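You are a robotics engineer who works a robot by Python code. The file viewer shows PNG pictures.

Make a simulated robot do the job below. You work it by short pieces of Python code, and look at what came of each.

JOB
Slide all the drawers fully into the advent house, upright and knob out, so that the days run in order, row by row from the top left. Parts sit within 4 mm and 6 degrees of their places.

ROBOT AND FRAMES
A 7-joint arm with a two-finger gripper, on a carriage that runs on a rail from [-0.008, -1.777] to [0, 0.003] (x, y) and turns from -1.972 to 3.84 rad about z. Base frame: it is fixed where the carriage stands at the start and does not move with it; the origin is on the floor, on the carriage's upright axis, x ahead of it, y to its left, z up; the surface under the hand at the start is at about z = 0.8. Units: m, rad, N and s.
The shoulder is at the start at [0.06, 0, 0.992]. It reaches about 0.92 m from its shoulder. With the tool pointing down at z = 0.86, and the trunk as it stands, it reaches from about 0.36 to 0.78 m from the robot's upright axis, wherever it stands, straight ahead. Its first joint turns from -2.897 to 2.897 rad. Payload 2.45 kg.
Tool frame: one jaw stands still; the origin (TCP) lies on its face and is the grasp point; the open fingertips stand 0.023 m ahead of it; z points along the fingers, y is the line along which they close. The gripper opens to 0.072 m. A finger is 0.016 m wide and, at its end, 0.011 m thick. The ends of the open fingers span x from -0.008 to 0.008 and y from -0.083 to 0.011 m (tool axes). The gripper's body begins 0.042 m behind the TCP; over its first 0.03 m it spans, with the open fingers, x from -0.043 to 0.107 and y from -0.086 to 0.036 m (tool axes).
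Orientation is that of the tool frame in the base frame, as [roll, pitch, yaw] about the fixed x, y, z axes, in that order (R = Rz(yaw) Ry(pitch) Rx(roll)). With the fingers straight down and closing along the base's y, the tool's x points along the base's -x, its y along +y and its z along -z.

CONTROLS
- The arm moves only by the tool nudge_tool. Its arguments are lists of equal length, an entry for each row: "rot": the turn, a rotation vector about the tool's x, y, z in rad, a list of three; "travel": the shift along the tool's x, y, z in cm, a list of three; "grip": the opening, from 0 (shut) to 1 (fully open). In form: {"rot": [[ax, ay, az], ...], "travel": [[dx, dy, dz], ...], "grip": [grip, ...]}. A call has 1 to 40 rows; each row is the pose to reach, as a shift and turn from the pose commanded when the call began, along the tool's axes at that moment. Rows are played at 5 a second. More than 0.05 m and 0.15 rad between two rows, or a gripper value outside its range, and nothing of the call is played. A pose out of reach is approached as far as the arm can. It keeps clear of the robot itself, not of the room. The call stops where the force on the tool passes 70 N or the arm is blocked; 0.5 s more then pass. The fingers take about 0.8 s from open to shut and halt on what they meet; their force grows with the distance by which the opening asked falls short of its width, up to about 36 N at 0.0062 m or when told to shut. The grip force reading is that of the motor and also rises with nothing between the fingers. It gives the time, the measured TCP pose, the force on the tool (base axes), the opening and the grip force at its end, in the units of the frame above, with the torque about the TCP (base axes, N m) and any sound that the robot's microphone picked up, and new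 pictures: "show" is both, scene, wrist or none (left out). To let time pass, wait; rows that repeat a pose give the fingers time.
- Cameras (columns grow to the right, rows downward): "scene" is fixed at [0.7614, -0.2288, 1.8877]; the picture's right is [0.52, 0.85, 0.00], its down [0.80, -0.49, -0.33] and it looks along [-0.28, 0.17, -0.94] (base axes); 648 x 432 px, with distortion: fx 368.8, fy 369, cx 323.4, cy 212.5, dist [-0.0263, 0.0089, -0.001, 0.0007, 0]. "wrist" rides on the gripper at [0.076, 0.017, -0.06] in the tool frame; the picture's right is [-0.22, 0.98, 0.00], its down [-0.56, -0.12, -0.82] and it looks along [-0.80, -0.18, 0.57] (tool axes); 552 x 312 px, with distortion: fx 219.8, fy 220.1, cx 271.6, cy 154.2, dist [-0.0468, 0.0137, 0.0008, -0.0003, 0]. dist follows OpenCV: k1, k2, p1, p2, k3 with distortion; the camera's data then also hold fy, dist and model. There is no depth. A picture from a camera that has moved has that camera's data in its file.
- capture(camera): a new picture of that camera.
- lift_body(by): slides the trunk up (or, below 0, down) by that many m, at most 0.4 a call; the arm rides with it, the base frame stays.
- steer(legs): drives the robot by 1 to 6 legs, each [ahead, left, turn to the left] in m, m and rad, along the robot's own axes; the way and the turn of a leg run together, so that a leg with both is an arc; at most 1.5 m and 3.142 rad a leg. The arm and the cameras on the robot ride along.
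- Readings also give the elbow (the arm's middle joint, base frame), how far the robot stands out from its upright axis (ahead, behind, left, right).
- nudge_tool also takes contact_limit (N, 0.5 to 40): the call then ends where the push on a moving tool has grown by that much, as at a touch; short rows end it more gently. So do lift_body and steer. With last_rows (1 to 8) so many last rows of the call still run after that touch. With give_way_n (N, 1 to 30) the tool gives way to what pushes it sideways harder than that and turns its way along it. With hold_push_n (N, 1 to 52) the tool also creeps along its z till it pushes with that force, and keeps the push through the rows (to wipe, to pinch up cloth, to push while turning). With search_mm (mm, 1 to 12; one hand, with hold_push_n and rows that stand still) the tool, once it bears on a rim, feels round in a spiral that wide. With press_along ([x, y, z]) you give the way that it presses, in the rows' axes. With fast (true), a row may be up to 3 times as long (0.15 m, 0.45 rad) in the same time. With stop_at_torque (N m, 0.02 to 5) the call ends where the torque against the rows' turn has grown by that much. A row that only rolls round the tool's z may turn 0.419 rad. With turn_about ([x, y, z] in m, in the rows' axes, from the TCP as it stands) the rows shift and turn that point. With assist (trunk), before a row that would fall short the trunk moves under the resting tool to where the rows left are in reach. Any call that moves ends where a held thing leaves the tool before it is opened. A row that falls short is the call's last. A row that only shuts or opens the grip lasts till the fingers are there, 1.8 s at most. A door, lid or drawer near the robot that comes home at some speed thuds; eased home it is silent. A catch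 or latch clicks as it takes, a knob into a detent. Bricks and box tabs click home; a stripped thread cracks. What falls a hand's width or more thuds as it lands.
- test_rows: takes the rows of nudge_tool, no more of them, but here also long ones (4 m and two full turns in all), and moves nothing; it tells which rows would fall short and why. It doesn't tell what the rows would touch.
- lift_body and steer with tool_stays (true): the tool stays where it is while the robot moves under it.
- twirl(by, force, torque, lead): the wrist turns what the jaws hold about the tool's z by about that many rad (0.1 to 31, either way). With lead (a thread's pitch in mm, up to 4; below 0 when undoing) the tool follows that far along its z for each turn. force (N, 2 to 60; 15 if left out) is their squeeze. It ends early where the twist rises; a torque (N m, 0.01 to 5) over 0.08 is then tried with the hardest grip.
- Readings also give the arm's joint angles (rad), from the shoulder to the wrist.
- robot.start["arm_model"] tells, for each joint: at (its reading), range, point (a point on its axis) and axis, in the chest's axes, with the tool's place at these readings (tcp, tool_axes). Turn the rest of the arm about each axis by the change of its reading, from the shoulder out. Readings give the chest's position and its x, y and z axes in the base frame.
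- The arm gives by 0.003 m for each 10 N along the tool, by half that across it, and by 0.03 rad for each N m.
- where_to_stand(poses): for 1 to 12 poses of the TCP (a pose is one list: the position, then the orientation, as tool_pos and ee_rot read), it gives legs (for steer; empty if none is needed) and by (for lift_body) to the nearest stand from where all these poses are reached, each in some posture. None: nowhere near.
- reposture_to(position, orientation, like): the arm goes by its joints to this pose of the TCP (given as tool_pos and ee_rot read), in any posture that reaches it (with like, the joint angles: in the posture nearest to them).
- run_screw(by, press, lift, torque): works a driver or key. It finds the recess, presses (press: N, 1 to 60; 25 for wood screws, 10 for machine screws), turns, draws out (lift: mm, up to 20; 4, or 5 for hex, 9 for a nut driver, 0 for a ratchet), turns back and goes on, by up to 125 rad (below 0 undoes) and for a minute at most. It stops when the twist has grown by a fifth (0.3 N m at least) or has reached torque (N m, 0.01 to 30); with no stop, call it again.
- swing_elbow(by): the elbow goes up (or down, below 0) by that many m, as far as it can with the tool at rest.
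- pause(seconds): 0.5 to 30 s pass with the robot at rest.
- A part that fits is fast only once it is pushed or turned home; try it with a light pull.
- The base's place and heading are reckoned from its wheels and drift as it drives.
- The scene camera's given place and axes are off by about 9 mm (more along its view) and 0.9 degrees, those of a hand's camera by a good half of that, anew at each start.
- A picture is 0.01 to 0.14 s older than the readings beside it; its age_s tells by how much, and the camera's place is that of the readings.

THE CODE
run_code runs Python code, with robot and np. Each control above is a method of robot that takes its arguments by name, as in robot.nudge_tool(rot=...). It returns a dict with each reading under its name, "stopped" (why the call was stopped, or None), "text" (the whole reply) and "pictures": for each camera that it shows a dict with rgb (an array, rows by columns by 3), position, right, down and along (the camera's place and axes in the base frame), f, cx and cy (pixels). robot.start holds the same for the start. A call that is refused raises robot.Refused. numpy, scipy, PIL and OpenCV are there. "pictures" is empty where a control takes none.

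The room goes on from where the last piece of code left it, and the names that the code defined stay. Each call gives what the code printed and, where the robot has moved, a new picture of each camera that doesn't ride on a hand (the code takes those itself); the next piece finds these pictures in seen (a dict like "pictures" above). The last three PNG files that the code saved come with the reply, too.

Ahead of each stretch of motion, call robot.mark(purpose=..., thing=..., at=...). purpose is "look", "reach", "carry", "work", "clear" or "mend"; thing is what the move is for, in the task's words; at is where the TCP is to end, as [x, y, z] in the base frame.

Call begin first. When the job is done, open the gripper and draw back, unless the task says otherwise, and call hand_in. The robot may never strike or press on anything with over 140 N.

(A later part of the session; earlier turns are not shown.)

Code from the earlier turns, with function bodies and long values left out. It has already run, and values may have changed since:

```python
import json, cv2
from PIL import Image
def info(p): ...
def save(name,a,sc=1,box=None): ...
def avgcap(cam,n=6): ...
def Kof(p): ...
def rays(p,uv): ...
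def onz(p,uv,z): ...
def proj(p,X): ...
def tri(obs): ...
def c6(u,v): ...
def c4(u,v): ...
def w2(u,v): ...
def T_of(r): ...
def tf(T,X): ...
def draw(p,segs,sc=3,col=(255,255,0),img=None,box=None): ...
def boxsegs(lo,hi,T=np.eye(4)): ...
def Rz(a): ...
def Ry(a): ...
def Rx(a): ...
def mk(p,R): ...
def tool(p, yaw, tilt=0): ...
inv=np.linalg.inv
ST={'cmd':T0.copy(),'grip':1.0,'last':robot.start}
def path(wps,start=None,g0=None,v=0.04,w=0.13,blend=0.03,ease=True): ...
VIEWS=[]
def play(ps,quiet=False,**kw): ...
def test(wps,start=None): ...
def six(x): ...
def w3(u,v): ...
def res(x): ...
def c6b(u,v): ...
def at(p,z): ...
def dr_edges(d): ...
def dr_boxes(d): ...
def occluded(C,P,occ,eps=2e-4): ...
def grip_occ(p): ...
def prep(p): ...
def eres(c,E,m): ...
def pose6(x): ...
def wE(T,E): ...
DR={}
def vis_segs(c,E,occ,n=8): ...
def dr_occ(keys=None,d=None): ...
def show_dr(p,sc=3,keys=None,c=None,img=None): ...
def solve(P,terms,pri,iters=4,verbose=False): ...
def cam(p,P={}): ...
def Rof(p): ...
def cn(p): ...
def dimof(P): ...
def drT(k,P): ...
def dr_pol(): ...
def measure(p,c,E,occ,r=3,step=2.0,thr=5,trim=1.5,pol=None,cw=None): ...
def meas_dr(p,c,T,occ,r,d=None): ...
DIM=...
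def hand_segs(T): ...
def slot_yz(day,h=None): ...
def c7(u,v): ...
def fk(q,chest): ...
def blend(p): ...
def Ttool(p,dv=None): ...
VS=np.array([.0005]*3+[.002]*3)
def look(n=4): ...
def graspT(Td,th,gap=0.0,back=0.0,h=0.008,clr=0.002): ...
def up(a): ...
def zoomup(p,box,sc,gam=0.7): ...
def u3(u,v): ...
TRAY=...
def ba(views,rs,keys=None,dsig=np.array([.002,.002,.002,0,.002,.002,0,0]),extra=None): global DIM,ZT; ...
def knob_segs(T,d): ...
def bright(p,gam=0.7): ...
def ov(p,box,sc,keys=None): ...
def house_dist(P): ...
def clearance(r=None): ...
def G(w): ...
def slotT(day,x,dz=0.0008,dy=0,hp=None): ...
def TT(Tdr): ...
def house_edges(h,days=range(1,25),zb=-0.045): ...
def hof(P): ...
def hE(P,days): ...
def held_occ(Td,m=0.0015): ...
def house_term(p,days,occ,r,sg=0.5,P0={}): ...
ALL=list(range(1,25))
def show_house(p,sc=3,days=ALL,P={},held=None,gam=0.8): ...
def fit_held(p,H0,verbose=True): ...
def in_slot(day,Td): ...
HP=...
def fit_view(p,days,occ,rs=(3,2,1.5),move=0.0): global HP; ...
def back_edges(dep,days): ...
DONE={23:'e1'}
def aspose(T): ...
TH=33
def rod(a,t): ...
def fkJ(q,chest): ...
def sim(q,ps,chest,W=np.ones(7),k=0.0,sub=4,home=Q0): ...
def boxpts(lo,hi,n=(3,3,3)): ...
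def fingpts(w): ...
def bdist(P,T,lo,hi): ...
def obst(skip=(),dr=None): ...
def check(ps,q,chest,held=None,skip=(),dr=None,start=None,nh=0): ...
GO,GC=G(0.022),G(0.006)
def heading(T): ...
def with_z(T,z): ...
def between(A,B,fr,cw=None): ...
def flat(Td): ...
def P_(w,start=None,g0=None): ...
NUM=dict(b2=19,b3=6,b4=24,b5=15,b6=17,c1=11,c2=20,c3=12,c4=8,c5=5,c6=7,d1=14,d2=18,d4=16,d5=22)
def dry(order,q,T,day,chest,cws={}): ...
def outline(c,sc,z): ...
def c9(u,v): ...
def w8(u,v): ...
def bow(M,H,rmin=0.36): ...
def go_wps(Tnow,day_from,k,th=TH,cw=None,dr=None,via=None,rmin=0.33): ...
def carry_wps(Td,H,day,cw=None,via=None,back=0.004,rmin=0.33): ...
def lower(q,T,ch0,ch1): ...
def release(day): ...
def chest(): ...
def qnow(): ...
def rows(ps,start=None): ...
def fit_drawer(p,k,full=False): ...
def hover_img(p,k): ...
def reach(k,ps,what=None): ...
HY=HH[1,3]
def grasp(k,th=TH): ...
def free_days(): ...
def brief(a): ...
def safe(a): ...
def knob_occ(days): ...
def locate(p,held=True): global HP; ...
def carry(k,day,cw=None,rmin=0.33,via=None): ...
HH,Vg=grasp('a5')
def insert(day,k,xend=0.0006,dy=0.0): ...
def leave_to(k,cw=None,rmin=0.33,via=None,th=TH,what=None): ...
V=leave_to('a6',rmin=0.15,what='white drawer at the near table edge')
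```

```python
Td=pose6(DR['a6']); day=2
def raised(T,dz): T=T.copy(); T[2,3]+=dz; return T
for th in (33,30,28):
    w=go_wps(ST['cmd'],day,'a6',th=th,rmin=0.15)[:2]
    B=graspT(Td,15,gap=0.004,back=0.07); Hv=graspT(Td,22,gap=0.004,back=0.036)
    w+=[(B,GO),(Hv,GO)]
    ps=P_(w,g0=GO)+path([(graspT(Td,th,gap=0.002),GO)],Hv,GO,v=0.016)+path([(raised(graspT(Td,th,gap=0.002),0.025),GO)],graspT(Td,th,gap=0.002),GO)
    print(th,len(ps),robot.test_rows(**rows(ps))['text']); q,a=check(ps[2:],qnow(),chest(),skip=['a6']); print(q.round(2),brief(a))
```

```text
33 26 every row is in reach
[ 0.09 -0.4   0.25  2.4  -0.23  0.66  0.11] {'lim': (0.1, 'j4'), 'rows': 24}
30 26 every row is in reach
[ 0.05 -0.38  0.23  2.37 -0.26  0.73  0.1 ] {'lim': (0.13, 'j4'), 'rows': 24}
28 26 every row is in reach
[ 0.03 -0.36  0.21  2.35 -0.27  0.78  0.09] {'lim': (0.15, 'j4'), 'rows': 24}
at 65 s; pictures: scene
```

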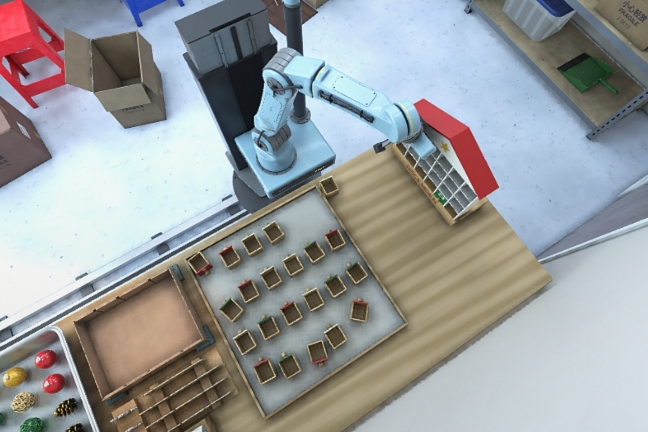

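```python
def run_go(w,k,what=None,th=TH):
    day=ST['day']; T=ST['cmd'].copy(); T[:3,3]+=slotT(day,0)[:3,:3]@[0,0.0012,-0.0003]
    ps=P_(w,T,GO); q,a=check(ps[1:]+[(graspT(pose6(DR[k]),th,gap=0.002),GO)],qnow(),chest(),skip=[k]); print('go',k,q.round(1),brief(a)); assert safe(a)
    t=robot.test_rows(**rows(ps[:40]))['text']; assert t.startswith('every'),t
    play(release(day),quiet=True); ST['cmd']=T
    robot.mark(purpose='reach',thing=(what or 'drawer %s'%NUM.get(k,'(number not yet read)'))+' (knob)',at=graspT(pose6(DR[k]),th)[:3,3].round(4).tolist())
    r=play(ps,quiet=True); assert not r['stopped']
    p=look(); p['keys']=list(DR); return p
def leave_to(k,cw=None,rmin=0.33,via=None,th=TH,what=None):
    assert ST['day'] in DONE
    return run_go(go_wps(ST['cmd'],ST['day'],k,th=th,cw=cw,rmin=rmin,via=via),k,what,th)
w=go_wps(ST['cmd'],2,'a6',rmin=0.15)[:2]+[(graspT(Td,15,gap=0.004,back=0.07),GO),(graspT(Td,22,gap=0.004,back=0.036),GO)]
V=run_go(w,'a6','white drawer at the near table edge'); print(V['q']); fit_drawer(V,'a6'); Image.fromarray(hover_img(V,'a6')).save('a.png'); Image.fromarray(zoomup(V,(0,0,552,312),2,0.8)).save('b.png')
```

```text
go a6 [ 0.1 -0.4  0.3  2.5 -0.2  0.6  0.2] {'lim': (0.1, 'j4'), 'dq': 0.41, 'rows': 16}
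[0.054, -0.368, 0.229, 2.293, -0.271, 0.976, -0.014]
a6 moved mm [-2.   0.5 -0.1] deg [-1.2  0.   0. ] sd [0.5 0.5 0.3] 0.26 n 133 / 139 res 0.21 out 0.04 dv [-0.1 -0.  -0.3  0.2 -1.5 -0.1]
at 70 s; pictures: scene, a.png, b.png
```

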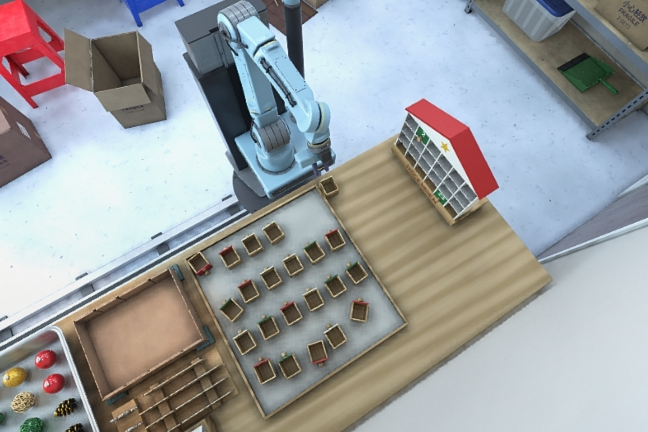

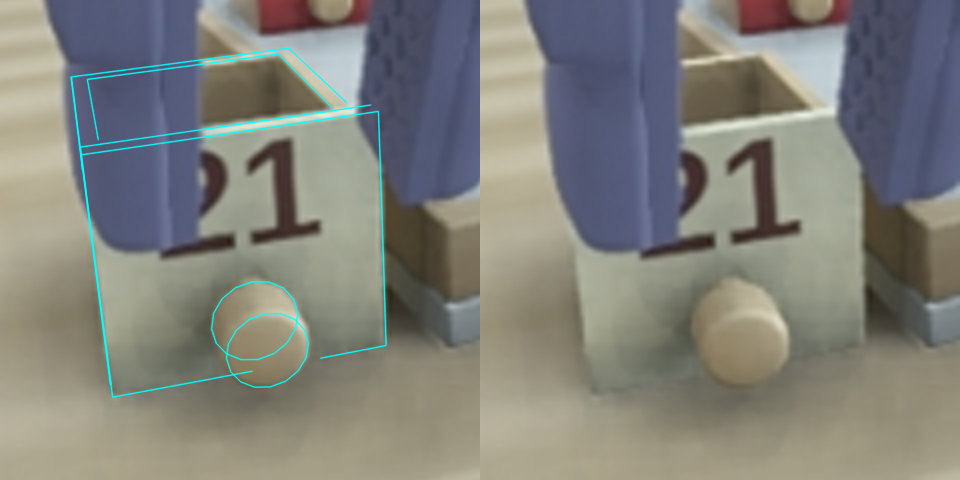

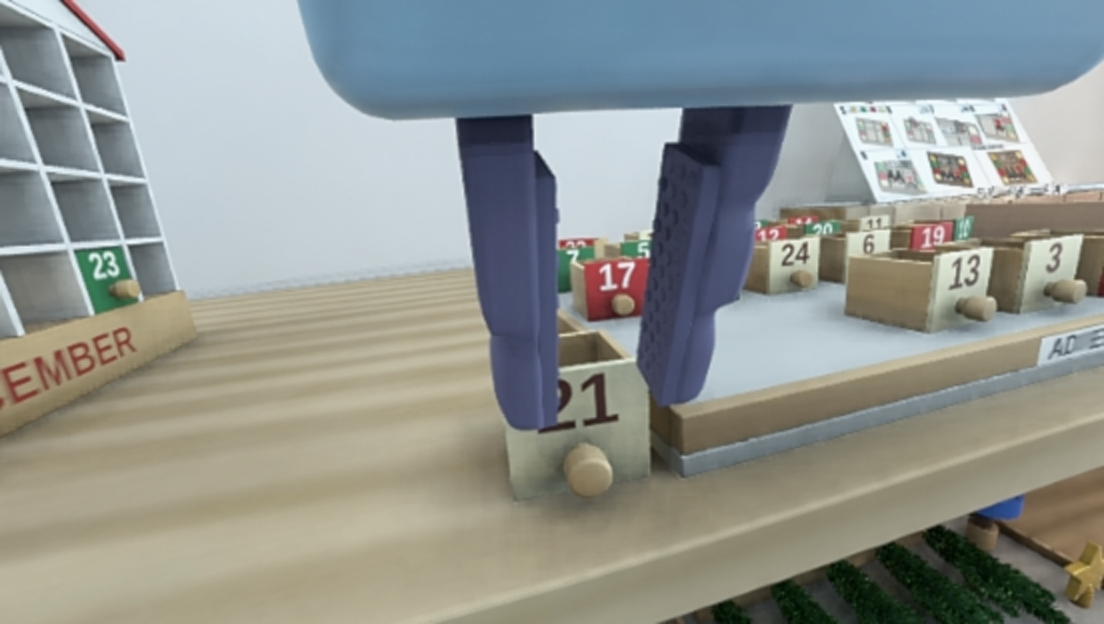

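```python
NUM.update(a4=13,a3=3,b1=10,a6=21)
def carry(k,day,cw=None,rmin=0.33,via=None,back=0.004):
    Td=ST['cmd']@HH; dr=dict(DR); dr.pop(k)
    ps=P_(carry_wps(Td,HH,day,cw=cw,rmin=rmin,via=via,back=back)); q,a=check(ps,qnow(),chest(),held=HH,dr=dr,nh=2); print('carry',q.round(1),brief(a)); assert safe(a)
    t=robot.test_rows(**rows(ps[:39]+([(TT(slotT(day,0)),GC)] if len(ps)<40 else [])))['text']; assert t.startswith('every'),t
    robot.mark(purpose='carry',thing='drawer %d'%day,at=TT(slotT(day,-0.062,0.003))[:3,3].round(4).tolist())
    r=play(ps,quiet=True); assert not r['stopped']; DR.pop(k); NUM[k]=day
    p=look(); res,n=locate(p); H2=fit_held(p,HH); s=in_slot(day,Ttool(p)@HH); print('at mouth',s.tolist(),'w',r['width'])
    assert res<0.3 and n>150 and np.abs((inv(HH)@H2)[1:3,3]).max()<0.001 and np.abs(s[1:3]-[0,3]).max()<4
    return p
Td=pose6(DR['a6']); Tg=graspT(Td,TH); H=inv(Tg)@Td
ps=[(Tg,GO)]+P_(carry_wps(Td,H,21,rmin=0.15,back=-0.02),Tg,GC); t=robot.test_rows(**rows(ps))['text']; print(t); assert t.startswith('every')
HH,Vg=grasp('a6'); V=carry('a6',21,rmin=0.15,back=-0.02); a=show_house(V,2,held=Ttool(V)@HH)
V,s=insert(21,'a6'); Image.fromarray(a).save('a.png'); Image.fromarray(show_house(V,2,held=Ttool(V)@HH)).save('b.png')
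```

```text
every row is in reach
grasp: err before [ 2.1  0.9 -1.1] F [0.3, -1.1, 0.1] w 0.0111 gf 29.8 y -7.1
held d [-0.1  -0.43 -0.36] [-0.   -0.   -0.13] n [ 0  5  0 18] res 0.22
carry [-0.4  0.3 -0.2  1.7  0.3  1.4 -2. ] {'lim': (0.15, 'j4'), 'rows': 17}
house: dv [-0.4 -0.1 -0.5 -0.9 -0.5 -0.9] n 731 res 0.12 out 0.0 HP [0.5318 0.2975 0.8438] [9.038e+01 3.000e-02 1.300e-01]
held d [ 1.51  0.36 -0.97] [ 0.01  0.01 -0.32] n [ 5  9  0 18] res 0.17
at mouth [-60.56, 0.89, 4.03, 0.06, 0.06, -0.37, 0.94, 3.98] w 0.0111
t 79.7 pos [0.4989, 0.2643, 0.8719] err mm [ -1.4 -12.9   0.2] deg [-0.02 -0.22  0.11] F [0.3, -0.5, 0.4] w 0.0111 gf 36.3 q [-0.478, 0.291, -0.159, 1.628, 0.293, 1.323, -1.883] STOP: stopped in row 14: the force on the tool changed by as much as was asked; the commanded pose now lies on the row's line, as far along as the tool got []
house: dv [ 1.3 -0.4 -0.6 -0.2 -1.1 -0.8] n 835 res 0.13 out 0.0 HP [0.5317 0.298  0.8439] [9.035e+01 4.000e-02 1.300e-01]
day 21 in slot [-14.34, 0.71, 0.91, 0.02, -0.27, 0.12, 0.73, 1.15] F [0.3, -0.5, 0.4] t 79.7 []
at 80 s; pictures: scene, a.png, b.png
```

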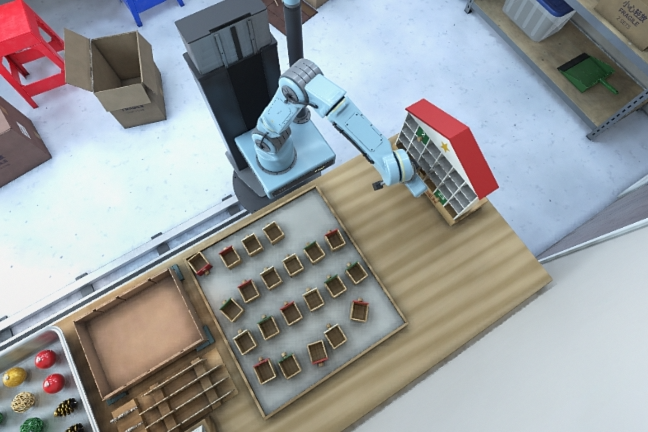

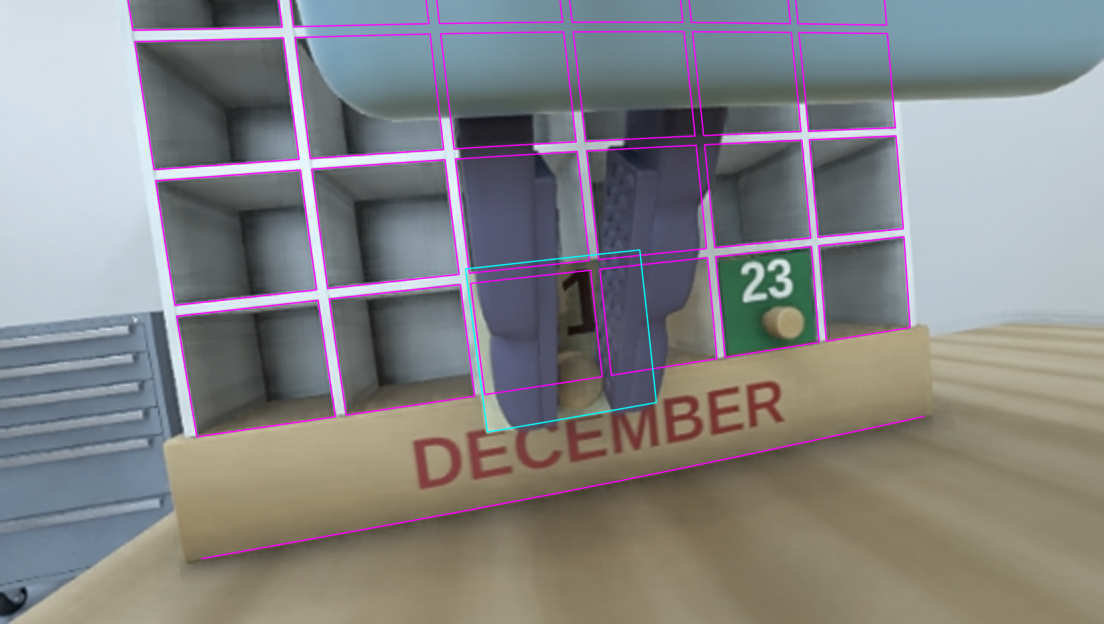

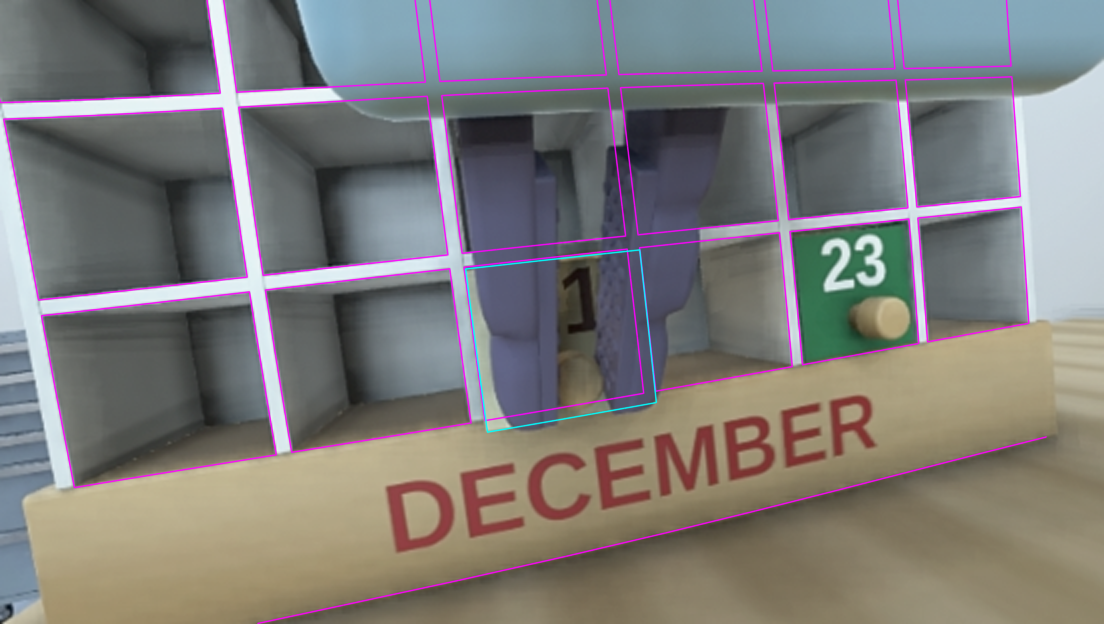

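```python
HH=fit_held(VIEWS[-2],HH); HH=fit_held(VIEWS[-2],HH); print(in_slot(21,Ttool(V)@HH).tolist(), HH[1,3])
def insert(day,k,xend=0.0006,dy=0.0):
    x0=in_slot(day,ST['cmd']@HH)[0]/1e3
    robot.mark(purpose='work',thing='drawer %d: slide into its cubby'%day,at=TT(slotT(day,0))[:3,3].round(4).tolist())
    xs=[x for x in (-.061,-.057,-.0535,-.0505,-.048,-.045,-.0405,-.0357,-.031,-.0262,-.0215,-.0167,-.012,-.0075,-.004,-.002,-.0006) if x0+0.002<x<xend-0.0005]+[xend]
    ps=[(TT(slotT(day,x,np.interp(x,[-.03,-.008],[.0027,.0011]),dy)),GC) for x in xs]
    r=play(ps,quiet=True,contact_limit=4); p=look(); locate(p); s=in_slot(day,Ttool(p)@HH)
    print('day',day,'in slot',s.tolist(),'F',r['wrist_force'],'t',r['time_s'],[l for l in r['text'].split('\n') if 'ound' in l or 'thud' in l])
    if s[0]>-1.5 and xend>-0.001: DONE[day]=k; ST['day']=day
    return p,s
V,s=insert(21,'a6'); Image.fromarray(show_house(V,2,held=Ttool(V)@HH)).save('b.png')
```

```text
held d [ 1.51  0.36 -0.97] [ 0.01  0.01 -0.32] n [ 5  9  0 18] res 0.17
held d [ 0.3  -0.   -0.07] [ 0.    0.   -0.15] n [ 5  9  0 19] res 0.12
[-12.53, 1.07, -0.12, 0.03, -0.26, -0.35, 1.1, 0.11] -0.0062486241093221255
house: dv [-0.2 -0.6 -0.5  0.2 -0.5  0.4] n 846 res 0.15 out 0.0 HP [0.5315 0.2981 0.844 ] [9.036e+01 4.000e-02 1.300e-01]
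day 21 in slot [-0.76, -0.06, 1.09, 0.03, 0.22, -0.09, -0.03, 0.89] F [-0.1, -0.3, 0.9] t 81.0 []
at 81 s; pictures: scene, b.png
```

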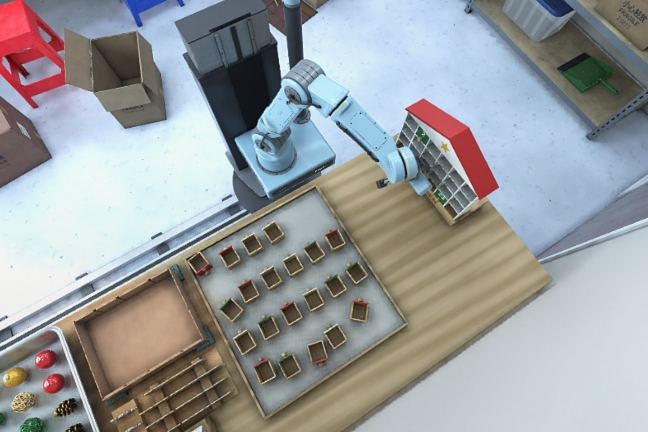

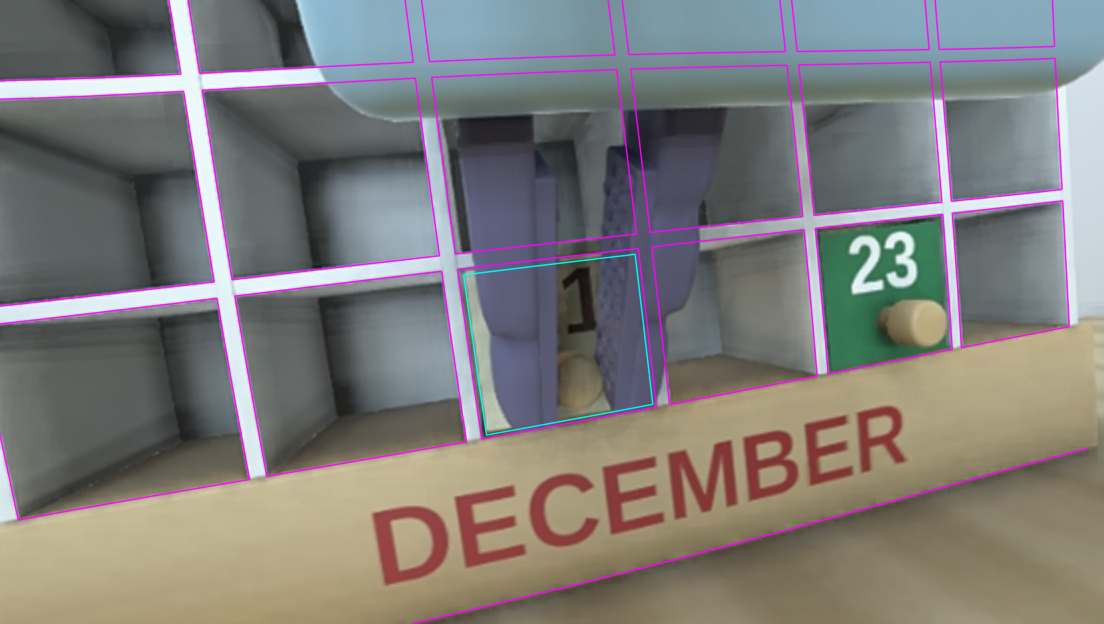

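```python
r=play([(TT(slotT(21,x,0.0011)),GC) for x in (0.0005,0.0015,0.0025,0.0035)],contact_limit=3)
V=look(); locate(V); print(in_slot(21,Ttool(V)@HH).tolist())
c=cam(VIEWS[-4]); c['rgb']=bright(VIEWS[-4]); p=VIEWS[-4]
a=up(draw(c,wE(Ttool(p)@HH,dr_edges(DIM)[:4]),6,col=(0,255,255)))[115*6:230*6,220*6:340*6]
Image.fromarray(np.hstack([a,zoomup(p,(220,115,340,230),6)])).save('a.png')
```

```text
t 81.9 pos [0.4997, 0.2748, 0.8728] err mm [-0.9 -4.1 -0.4] deg [-0.15  0.29  0.13] F [-0.3, -1.0, 0.2] w 0.0111 gf 35.8 q [-0.497, 0.307, -0.154, 1.599, 0.278, 1.33, -1.845] STOP: stopped in row 2: the force on the tool changed by as much as was asked; the commanded pose now lies on the row's line, as far along as the tool got []
house: dv [-0.3 -0.3 -0.4  0.2 -0.2 -0.6] n 842 res 0.14 out 0.0 HP [0.5314 0.2981 0.844 ] [9.035e+01 4.000e-02 1.300e-01]
[-0.63, 0.25, 1.23, 0.01, 0.22, 0.12, 0.26, 1.03]
at 82 s; pictures: scene, a.png
```

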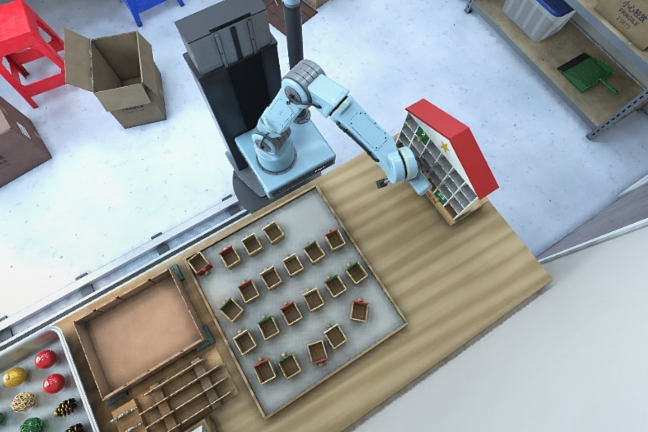

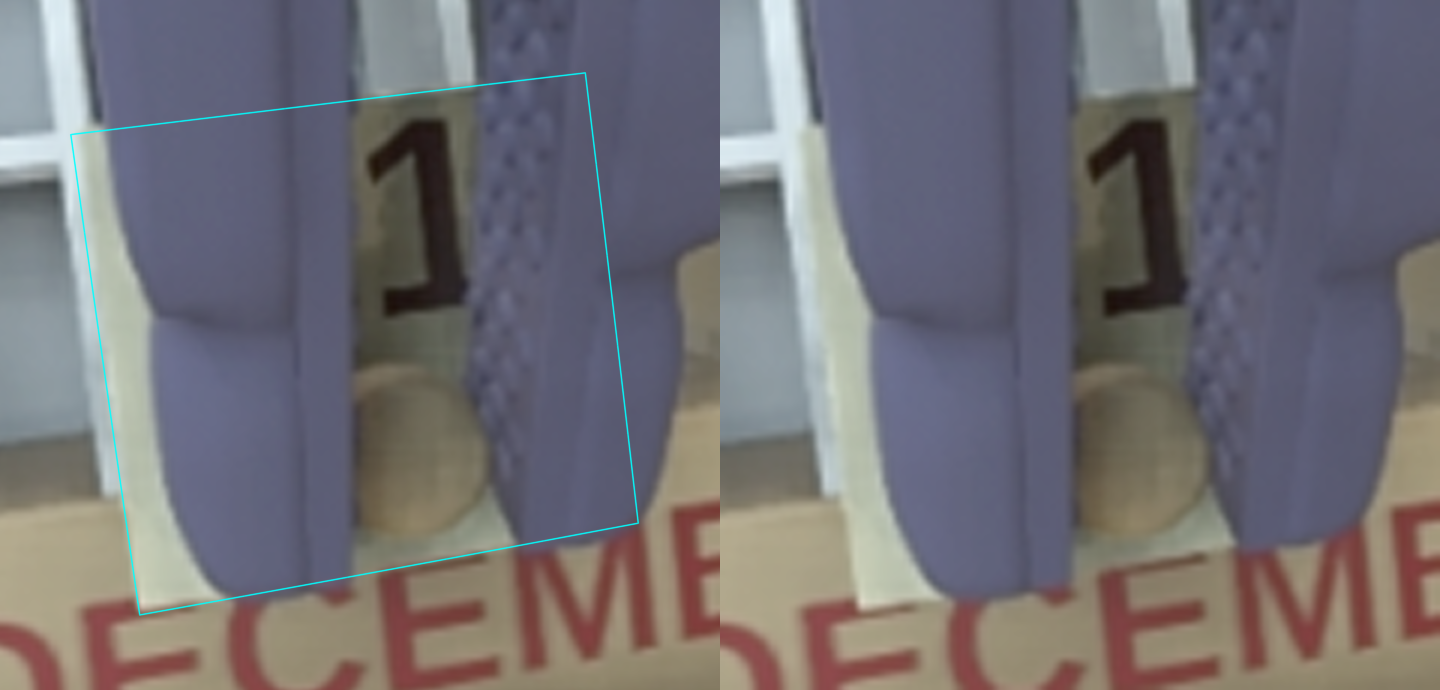

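```python
DONE[21]='a6'; ST['day']=21
def fit_held(ps,H0,verbose=True):
    ps=ps if isinstance(ps,list) else [ps]
    P={'h':np.zeros(6)}; pri={'h':(0,np.array([.0008,.0005,.001,.004,.004,.005]))}; E=dr_edges(DIM)[:4]; ns=[]
    for r_ in (3,2,1.5):
        terms=[]; ns=[]
        for p in ps:
            c=cam(p); Tt=Ttool(p); Td=Tt@H0@pose6(P['h']); m=measure(p,c,wE(Td,E),[(Td,*dr_boxes(DIM)[2])],r=r_,step=1.5,thr=6)
            terms.append((['h'],(lambda P,c=c,Tt=Tt,m=m:eres(c,wE(Tt@H0@pose6(P['h']),E),m)/0.5),0.8)); ns.append(np.bincount(m['I'],minlength=4).tolist())
        P,C=solve(P,terms,pri,2)
    if verbose: print('held d',(P['h'][:3]*1e3).round(2),np.rad2deg(P['h'][5]).round(2),'n',ns,'res',[float(np.median(np.abs(t[1](P)*.5)).round(2)) for t in terms])
    return H0@pose6(P['h'])
def grasp(k,th=TH):
    Td=pose6(DR[k])
    r=play(path([(graspT(Td,th,gap=0.0035,back=0.012,clr=0.003),GO),(graspT(Td,th,gap=0.002,clr=0.0027),G(0.021))],v=0.016,blend=0.008),quiet=True); assert not r['stopped']
    Tg=graspT(Td,th,gap=0.0003,clr=0.0027); Tr=T_of(r); e=(inv(Td)@Tr)[:3,3]-(inv(Td)@Tg)[:3,3]
    B=ST['cmd'].copy(); B[:3,3]-=Td[:3,:3]@(e*[0.6,0.8,0.6]); Tm=B.copy(); Tm[:3,3]=0.3*ST['cmd'][:3,3]+0.7*B[:3,3]
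    r=play([(Tm,G(0.0205)),(B,G(0.0165)),(B,GC)],quiet=True); p=look(); ST['Vg']=p
    H=inv(Ttool(p))@Td; print('grasp: err before',(e*1e3).round(1),'F',r['wrist_force'],'w',r['width'],'y',round(H[1,3]*1e3,1))
    yaw=np.arcsin(H[1,0]); H=H@mk([0,0,0],Rz(-0.6*yaw)); H[1,3]=HY; ST['H0']=H
    assert 0.0095<r['width']<0.0135
    return fit_held(p,H,False),p
def carry(k,day,cw=None,rmin=0.33,via=None,back=0.004,w=None):
    global HH
    Td=ST['cmd']@HH; dr=dict(DR); dr.pop(k)
    ps=P_(w or carry_wps(Td,HH,day,cw=cw,rmin=rmin,via=via,back=back)); q,a=check(ps,qnow(),chest(),held=HH,dr=dr,nh=2); print('carry',q.round(1),brief(a)); assert safe(a)
    t=robot.test_rows(**rows(ps[:39]+([(TT(slotT(day,0)),GC)] if len(ps)<40 else [])))['text']; assert t.startswith('every'),t
    robot.mark(purpose='carry',thing='drawer %d'%day,at=TT(slotT(day,-0.062,0.003))[:3,3].round(4).tolist())
    r=play(ps,quiet=True); assert not r['stopped']; DR.pop(k); NUM[k]=day
    p=look(); res,n=locate(p); H2=fit_held(p,HH,False); d=(inv(HH)@H2)[:3,3]
    HH=fit_held([ST['Vg'],p],ST['H0']); s=in_slot(day,Ttool(p)@HH); print('at mouth',s.tolist(),'w',r['width'],'slip',(d*1e3).round(1))
    assert res<0.3 and n>150 and np.abs(d[1:]).max()<0.0015 and np.abs(s[1:3]-[0,3]).max()<4
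    return p
def insert(day,k,xend=0.0014,dy=0.0):
    x0=in_slot(day,ST['cmd']@HH)[0]/1e3
    robot.mark(purpose='work',thing='drawer %d: slide into its cubby'%day,at=TT(slotT(day,0))[:3,3].round(4).tolist())
    xs=[x for x in (-.061,-.057,-.0535,-.0505,-.048,-.045,-.0405,-.0357,-.031,-.0262,-.0215,-.0167,-.012,-.0075,-.004,-.002,-.0007,.0004) if x0+0.0015<x<xend-0.0005]+[xend]
    ps=[(TT(slotT(day,x,np.interp(x,[-.03,-.008],[.0027,.0011]),dy)),GC) for x in xs]
    r=play(ps,quiet=None,contact_limit=3.5); p=look(); locate(p); s=in_slot(day,Ttool(p)@HH)
    print('day',day,'in slot',s.tolist(),'F',r['wrist_force'],'t',r['time_s'],(r['stopped'] or 'no stop')[:18],'of',len(xs),[l for l in r['text'].split('\n') if 'ound' in l or 'thud' in l])
    if s[0]>-1.5 and xend>-0.001: DONE[day]=k; ST['day']=day
    return p,s
def play(ps,quiet=False,**kw):
    for i in range(0,len(ps),40):
        c=ps[i:i+40]; r=robot.nudge_tool(**rows(c),**kw); ST['last']=r; ST['grip']=c[-1][1]
        ST['cmd']=c[-1][0].copy() if not r['stopped'] else T_of(r)
        if r['stopped']: break
    if quiet is False or (quiet and r['stopped']): print('t',r['time_s'],'pos',r['tool_pos'],'err mm',((T_of(r)[:3,3]-c[-1][0][:3,3])*1e3).round(1),'F',r['wrist_force'],'w',r['width'],'gf',r['gripper_force'],'q',r['joint angles'],r['stopped'] or '')
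    return r
def hover(k,**kw):
    p=leave_to(k,**kw); res,out=fit_drawer(p,k); Image.fromarray(hover_img(p,k)).save('h.png'); assert res<0.45 and out<0.25; return p
def put(k,day,**kw):
    global HH
    HH,_=grasp(k); p=carry(k,day,**kw); p,s=insert(day,k); Image.fromarray(show_house(p,2,days=[day],held=Ttool(p)@HH)).save('p.png'); assert day in DONE; return p
V=hover('a4',rmin=0.27); Image.fromarray(zoomup(V,(0,0,552,312),2,0.8)).save('b.png')
```

```text
go a4 [ 0.  -0.1 -0.6  2.2  0.3  0.7 -1.3] {'rows': 15}
a4 moved mm [-0.1 -0.6  0.5] deg [-0.3  0.   0. ] sd [0.6 0.5 0.3] 0.27 n 136 / 144 res 0.37 out 0.21 dv [ 0.7 -0.   1.1  0.  -0.5 -0. ]
at 86 s; pictures: scene, h.png, b.png
```

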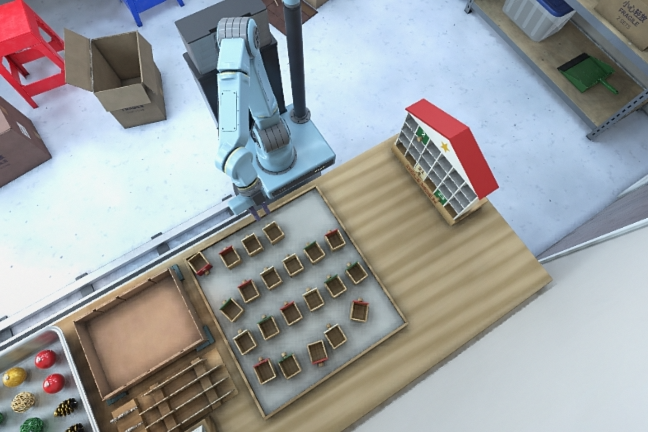

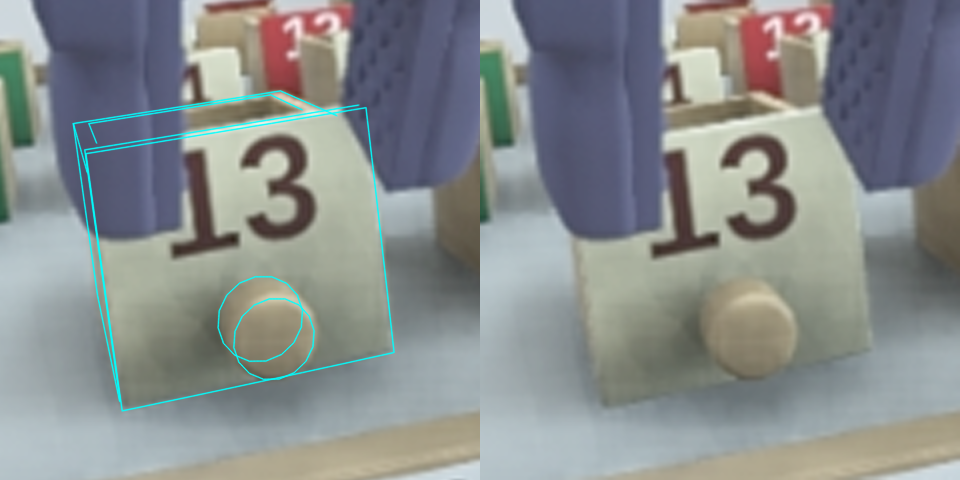

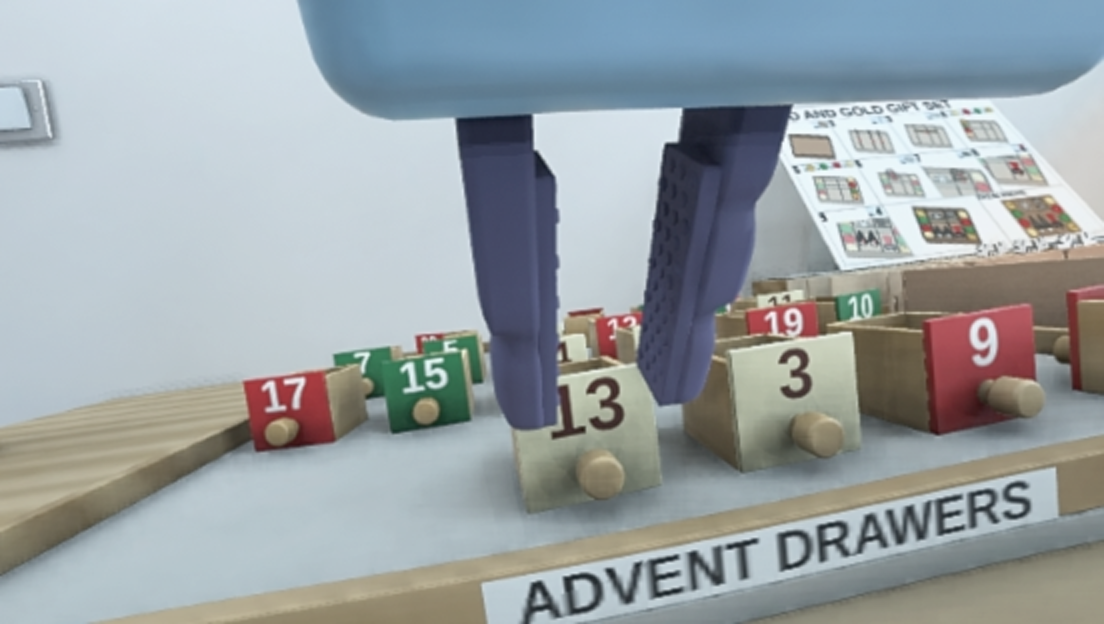

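```python
NUM['a2']=9
def fit_drawer(p,k,full=False):
    x0=DR[k].copy(); others=[j for j in DR if j!=k and np.linalg.norm(DR[j][:2]-x0[:2])<0.2]
    for r_ in (7,5,3,2,1.5,1.5):
        P={k:DR[k].copy(),p['id']:p['dv'].copy()}; pri={k:(x0,np.array([.005,.005,.005,.1,.1,.2]) if full else np.array([.003,.003,.0008,.025,0,0])),p['id']:(0,VS)}
        occ=dr_occ([k]+others)+TRAY; m=meas_dr(p,cam(p),pose6(DR[k]),occ,r_)
        C_=tf(inv(pose6(DR[k])),cam(p)['position'])[0]
        if abs(C_[1])<0.036:   # side walls are seen edge-on: leave their edges out
            keep=~np.isin(m['I'],[5,6,13,14,16,17]); m={a:(b[keep] if a!='n' else b) for a,b in m.items()}
        fn=lambda P:eres(cam(p,P),wE(pose6(P[k]),dr_edges(DIM)),m)/0.5
        P,C=solve(P,[([k,p['id']],fn,max(0.8,r_/2))],pri,3); DR[k]=P[k]; p['dv']=P[p['id']]
    res=np.abs(fn(P)*.5); ST['cmd']=Ttool(p); ST['m']=(m,fn(P)*.5)
    print(k,'moved mm',((DR[k]-x0)[:3]*1e3).round(1),'deg',np.rad2deg(DR[k]-x0)[3:].round(1),'n',len(res),'res',np.median(res).round(2),'out',(res>0.8).mean().round(2),'dv',(p['dv']*1e3).round(1))
    return np.median(res),(res>0.8).mean()
fit_drawer(V,'a4'); m,rr=ST['m']; print({int(i):(int((m['I']==i).sum()),float(np.median(rr[m['I']==i]).round(2))) for i in np.unique(m['I'])})
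Image.fromarray(hover_img(V,'a4')).save('h.png')
V=put('a4',13,rmin=0.27)
```

```text
a4 moved mm [-0.6  0.1  1.3] deg [0.5 0.  0. ] n 104 res 0.22 out 0.24 dv [ 0.3 -0.   0.4  0.7 -2.1 -0.4]
{0: (15, -1.01), 1: (19, 0.02), 2: (17, -0.02), 3: (18, -0.07), 4: (15, -0.06), 7: (5, 0.15), 9: (5, 0.2), 10: (4, 0.57), 12: (6, 1.06)}
grasp: err before [-1.7 -0.2 -1.5] F [-0.4, 0.3, -0.4] w 0.0112 y -5.8
carry [-0.5 -0.  -0.2  1.9  0.2  1.4 -1.8] {'rows': 15}
house: dv [ 0.5  0.7 -0.4  0.8 -1.3  0.4] n 779 res 0.14 out 0.01 HP [0.5316 0.2983 0.844 ] [9.035e+01 5.000e-02 1.300e-01]
held d [-0.99  0.27  0.16] 0.01 n [[0, 10, 0, 3], [5, 4, 0, 17]] res [0.28, 0.11]
at mouth [-60.34, 0.35, 1.54, -0.19, 0.14, -0.35, 0.18, 1.41] w 0.0112 slip [0.9 0.3 0.6]
house: dv [-0.7  0.5 -0.1  0.7 -1.2 -0.3] n 768 res 0.14 out 0.01 HP [0.5318 0.2981 0.844 ] [9.038e+01 5.000e-02 1.300e-01]
day 13 in slot [-38.22, -0.81, 3.72, -0.05, -0.05, 0.14, -0.86, 3.77] F [-0.2, 0.5, -0.3] t 94.5 stopped in row 9:  of 18 []
Traceback (most recent call last):
  File "code48", line 18, in <module>
    V=put('a4',13,rmin=0.27)
  File "code47", line 55, in put
    HH,_=grasp(k); p=carry(k,day,**kw); p,s=insert(day,k); Image.fromarray(show_house(p,2,days=[day],held=Ttool(p)@HH)).save('p.png'); assert day in DONE; return p
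                                                                                                                                              ^^^^^^^^^^^
AssertionError
at 95 s; pictures: scene, h.png, p.png
```

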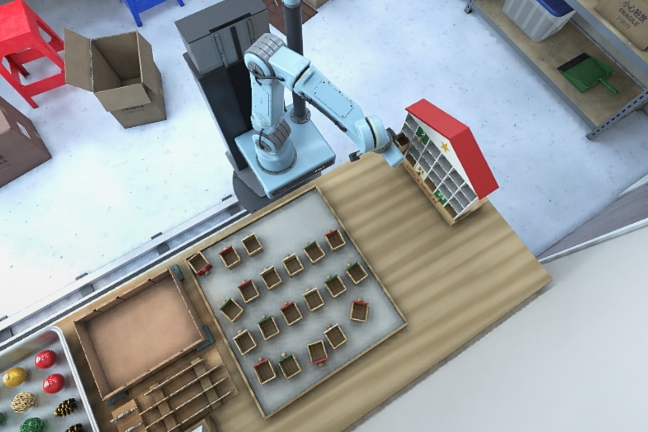

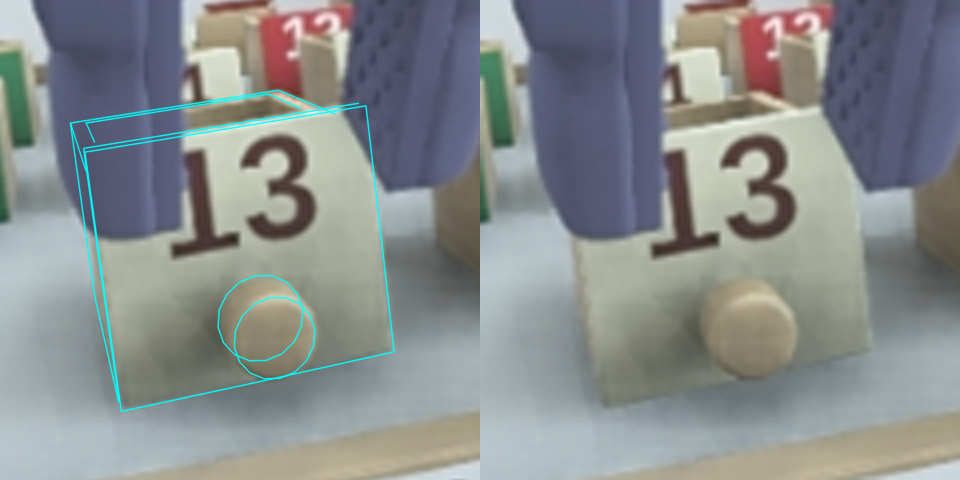

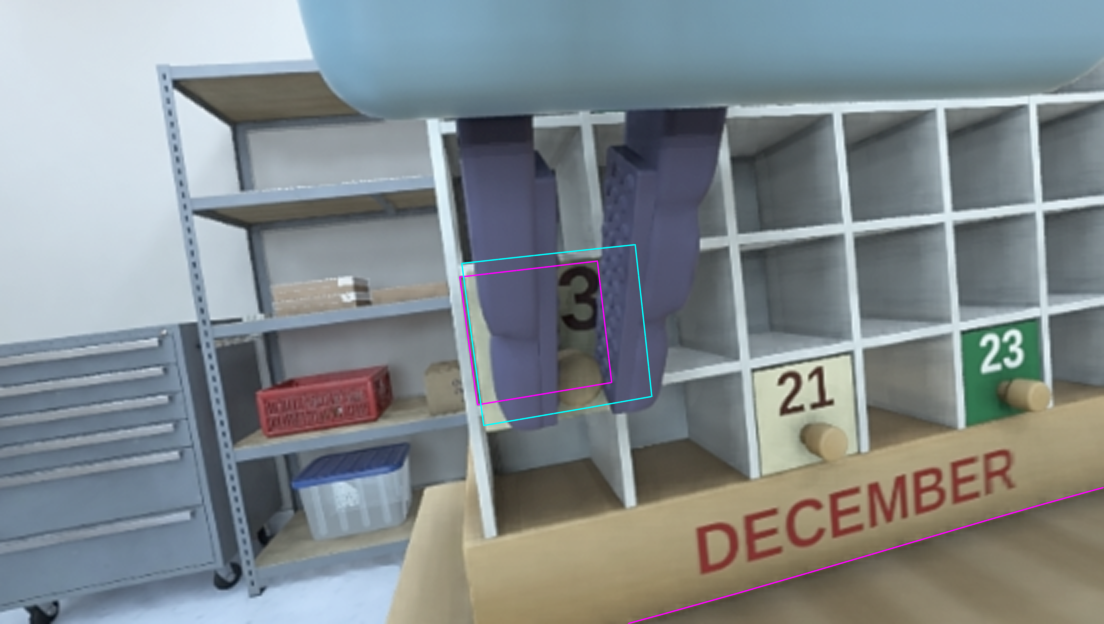

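```python
def held_img(p,H,sc=5):
    c=cam(p); c['rgb']=bright(p); Td=Ttool(p)@H
    a=up(draw(c,list(wE(Td,dr_edges(DIM)[:4]))+knob_segs(Td,DIM)[16:],sc,col=(0,255,255)))[115*sc:230*sc,222*sc:332*sc]
    return np.vstack([a,zoomup(p,(222,115,332,230),sc)])
Image.fromarray(np.hstack([held_img(p,HH) for p in VIEWS[-3:]])).save('a.png')
print(ST['last']['text'])
S=avgcap('scene',6); c=cam(S); a=draw(c,wE(Ttool(VIEWS[-1])@HH,dr_edges(DIM)),12,col=(0,255,255))
Image.fromarray(np.hstack([a[115*12:175*12,375*12:435*12],cv2.resize(S['rgb'][115:175,375:435],None,fx=12,fy=12,interpolation=cv2.INTER_CUBIC)])).save('b.png')
```

```text
time_s: 94.5
tool_pos: [0.4026, 0.2366, 0.9194]
ee_rot: [3.134, 0.567, -1.569]
wrist_force: [-0.2, 0.5, -0.3]
moment: [-0.01, 0.03, 0.01]
width: 0.0112
gripper_force: 35.5
joint angles: [-0.534, 0.026, -0.15, 1.826, 0.211, 1.344, -1.782]
elbow: [0.1074, 0.0188, 1.1256]
joints allow a turn about the tool's z of: [4.712, -1.222]
trunk travel left (down, up): [-0.204, 0.386]
robot x, y, heading: [-0.0016, 0.0014, -0.001]
stands out: [0.481, 0.228, 0.257, 1.988]
chest position: [0.0003, 0.0007, 0.7199]
chest axes: [[1.0, 0.0, 0.0], [0.0, 1.0, 0.0], [0.0, 0.0, 1.0]]
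stopped in row 9: the force on the tool changed by as much as was asked; the commanded pose now lies on the row's line, as far along as the tool got
at 95 s; pictures: a.png, b.png
```

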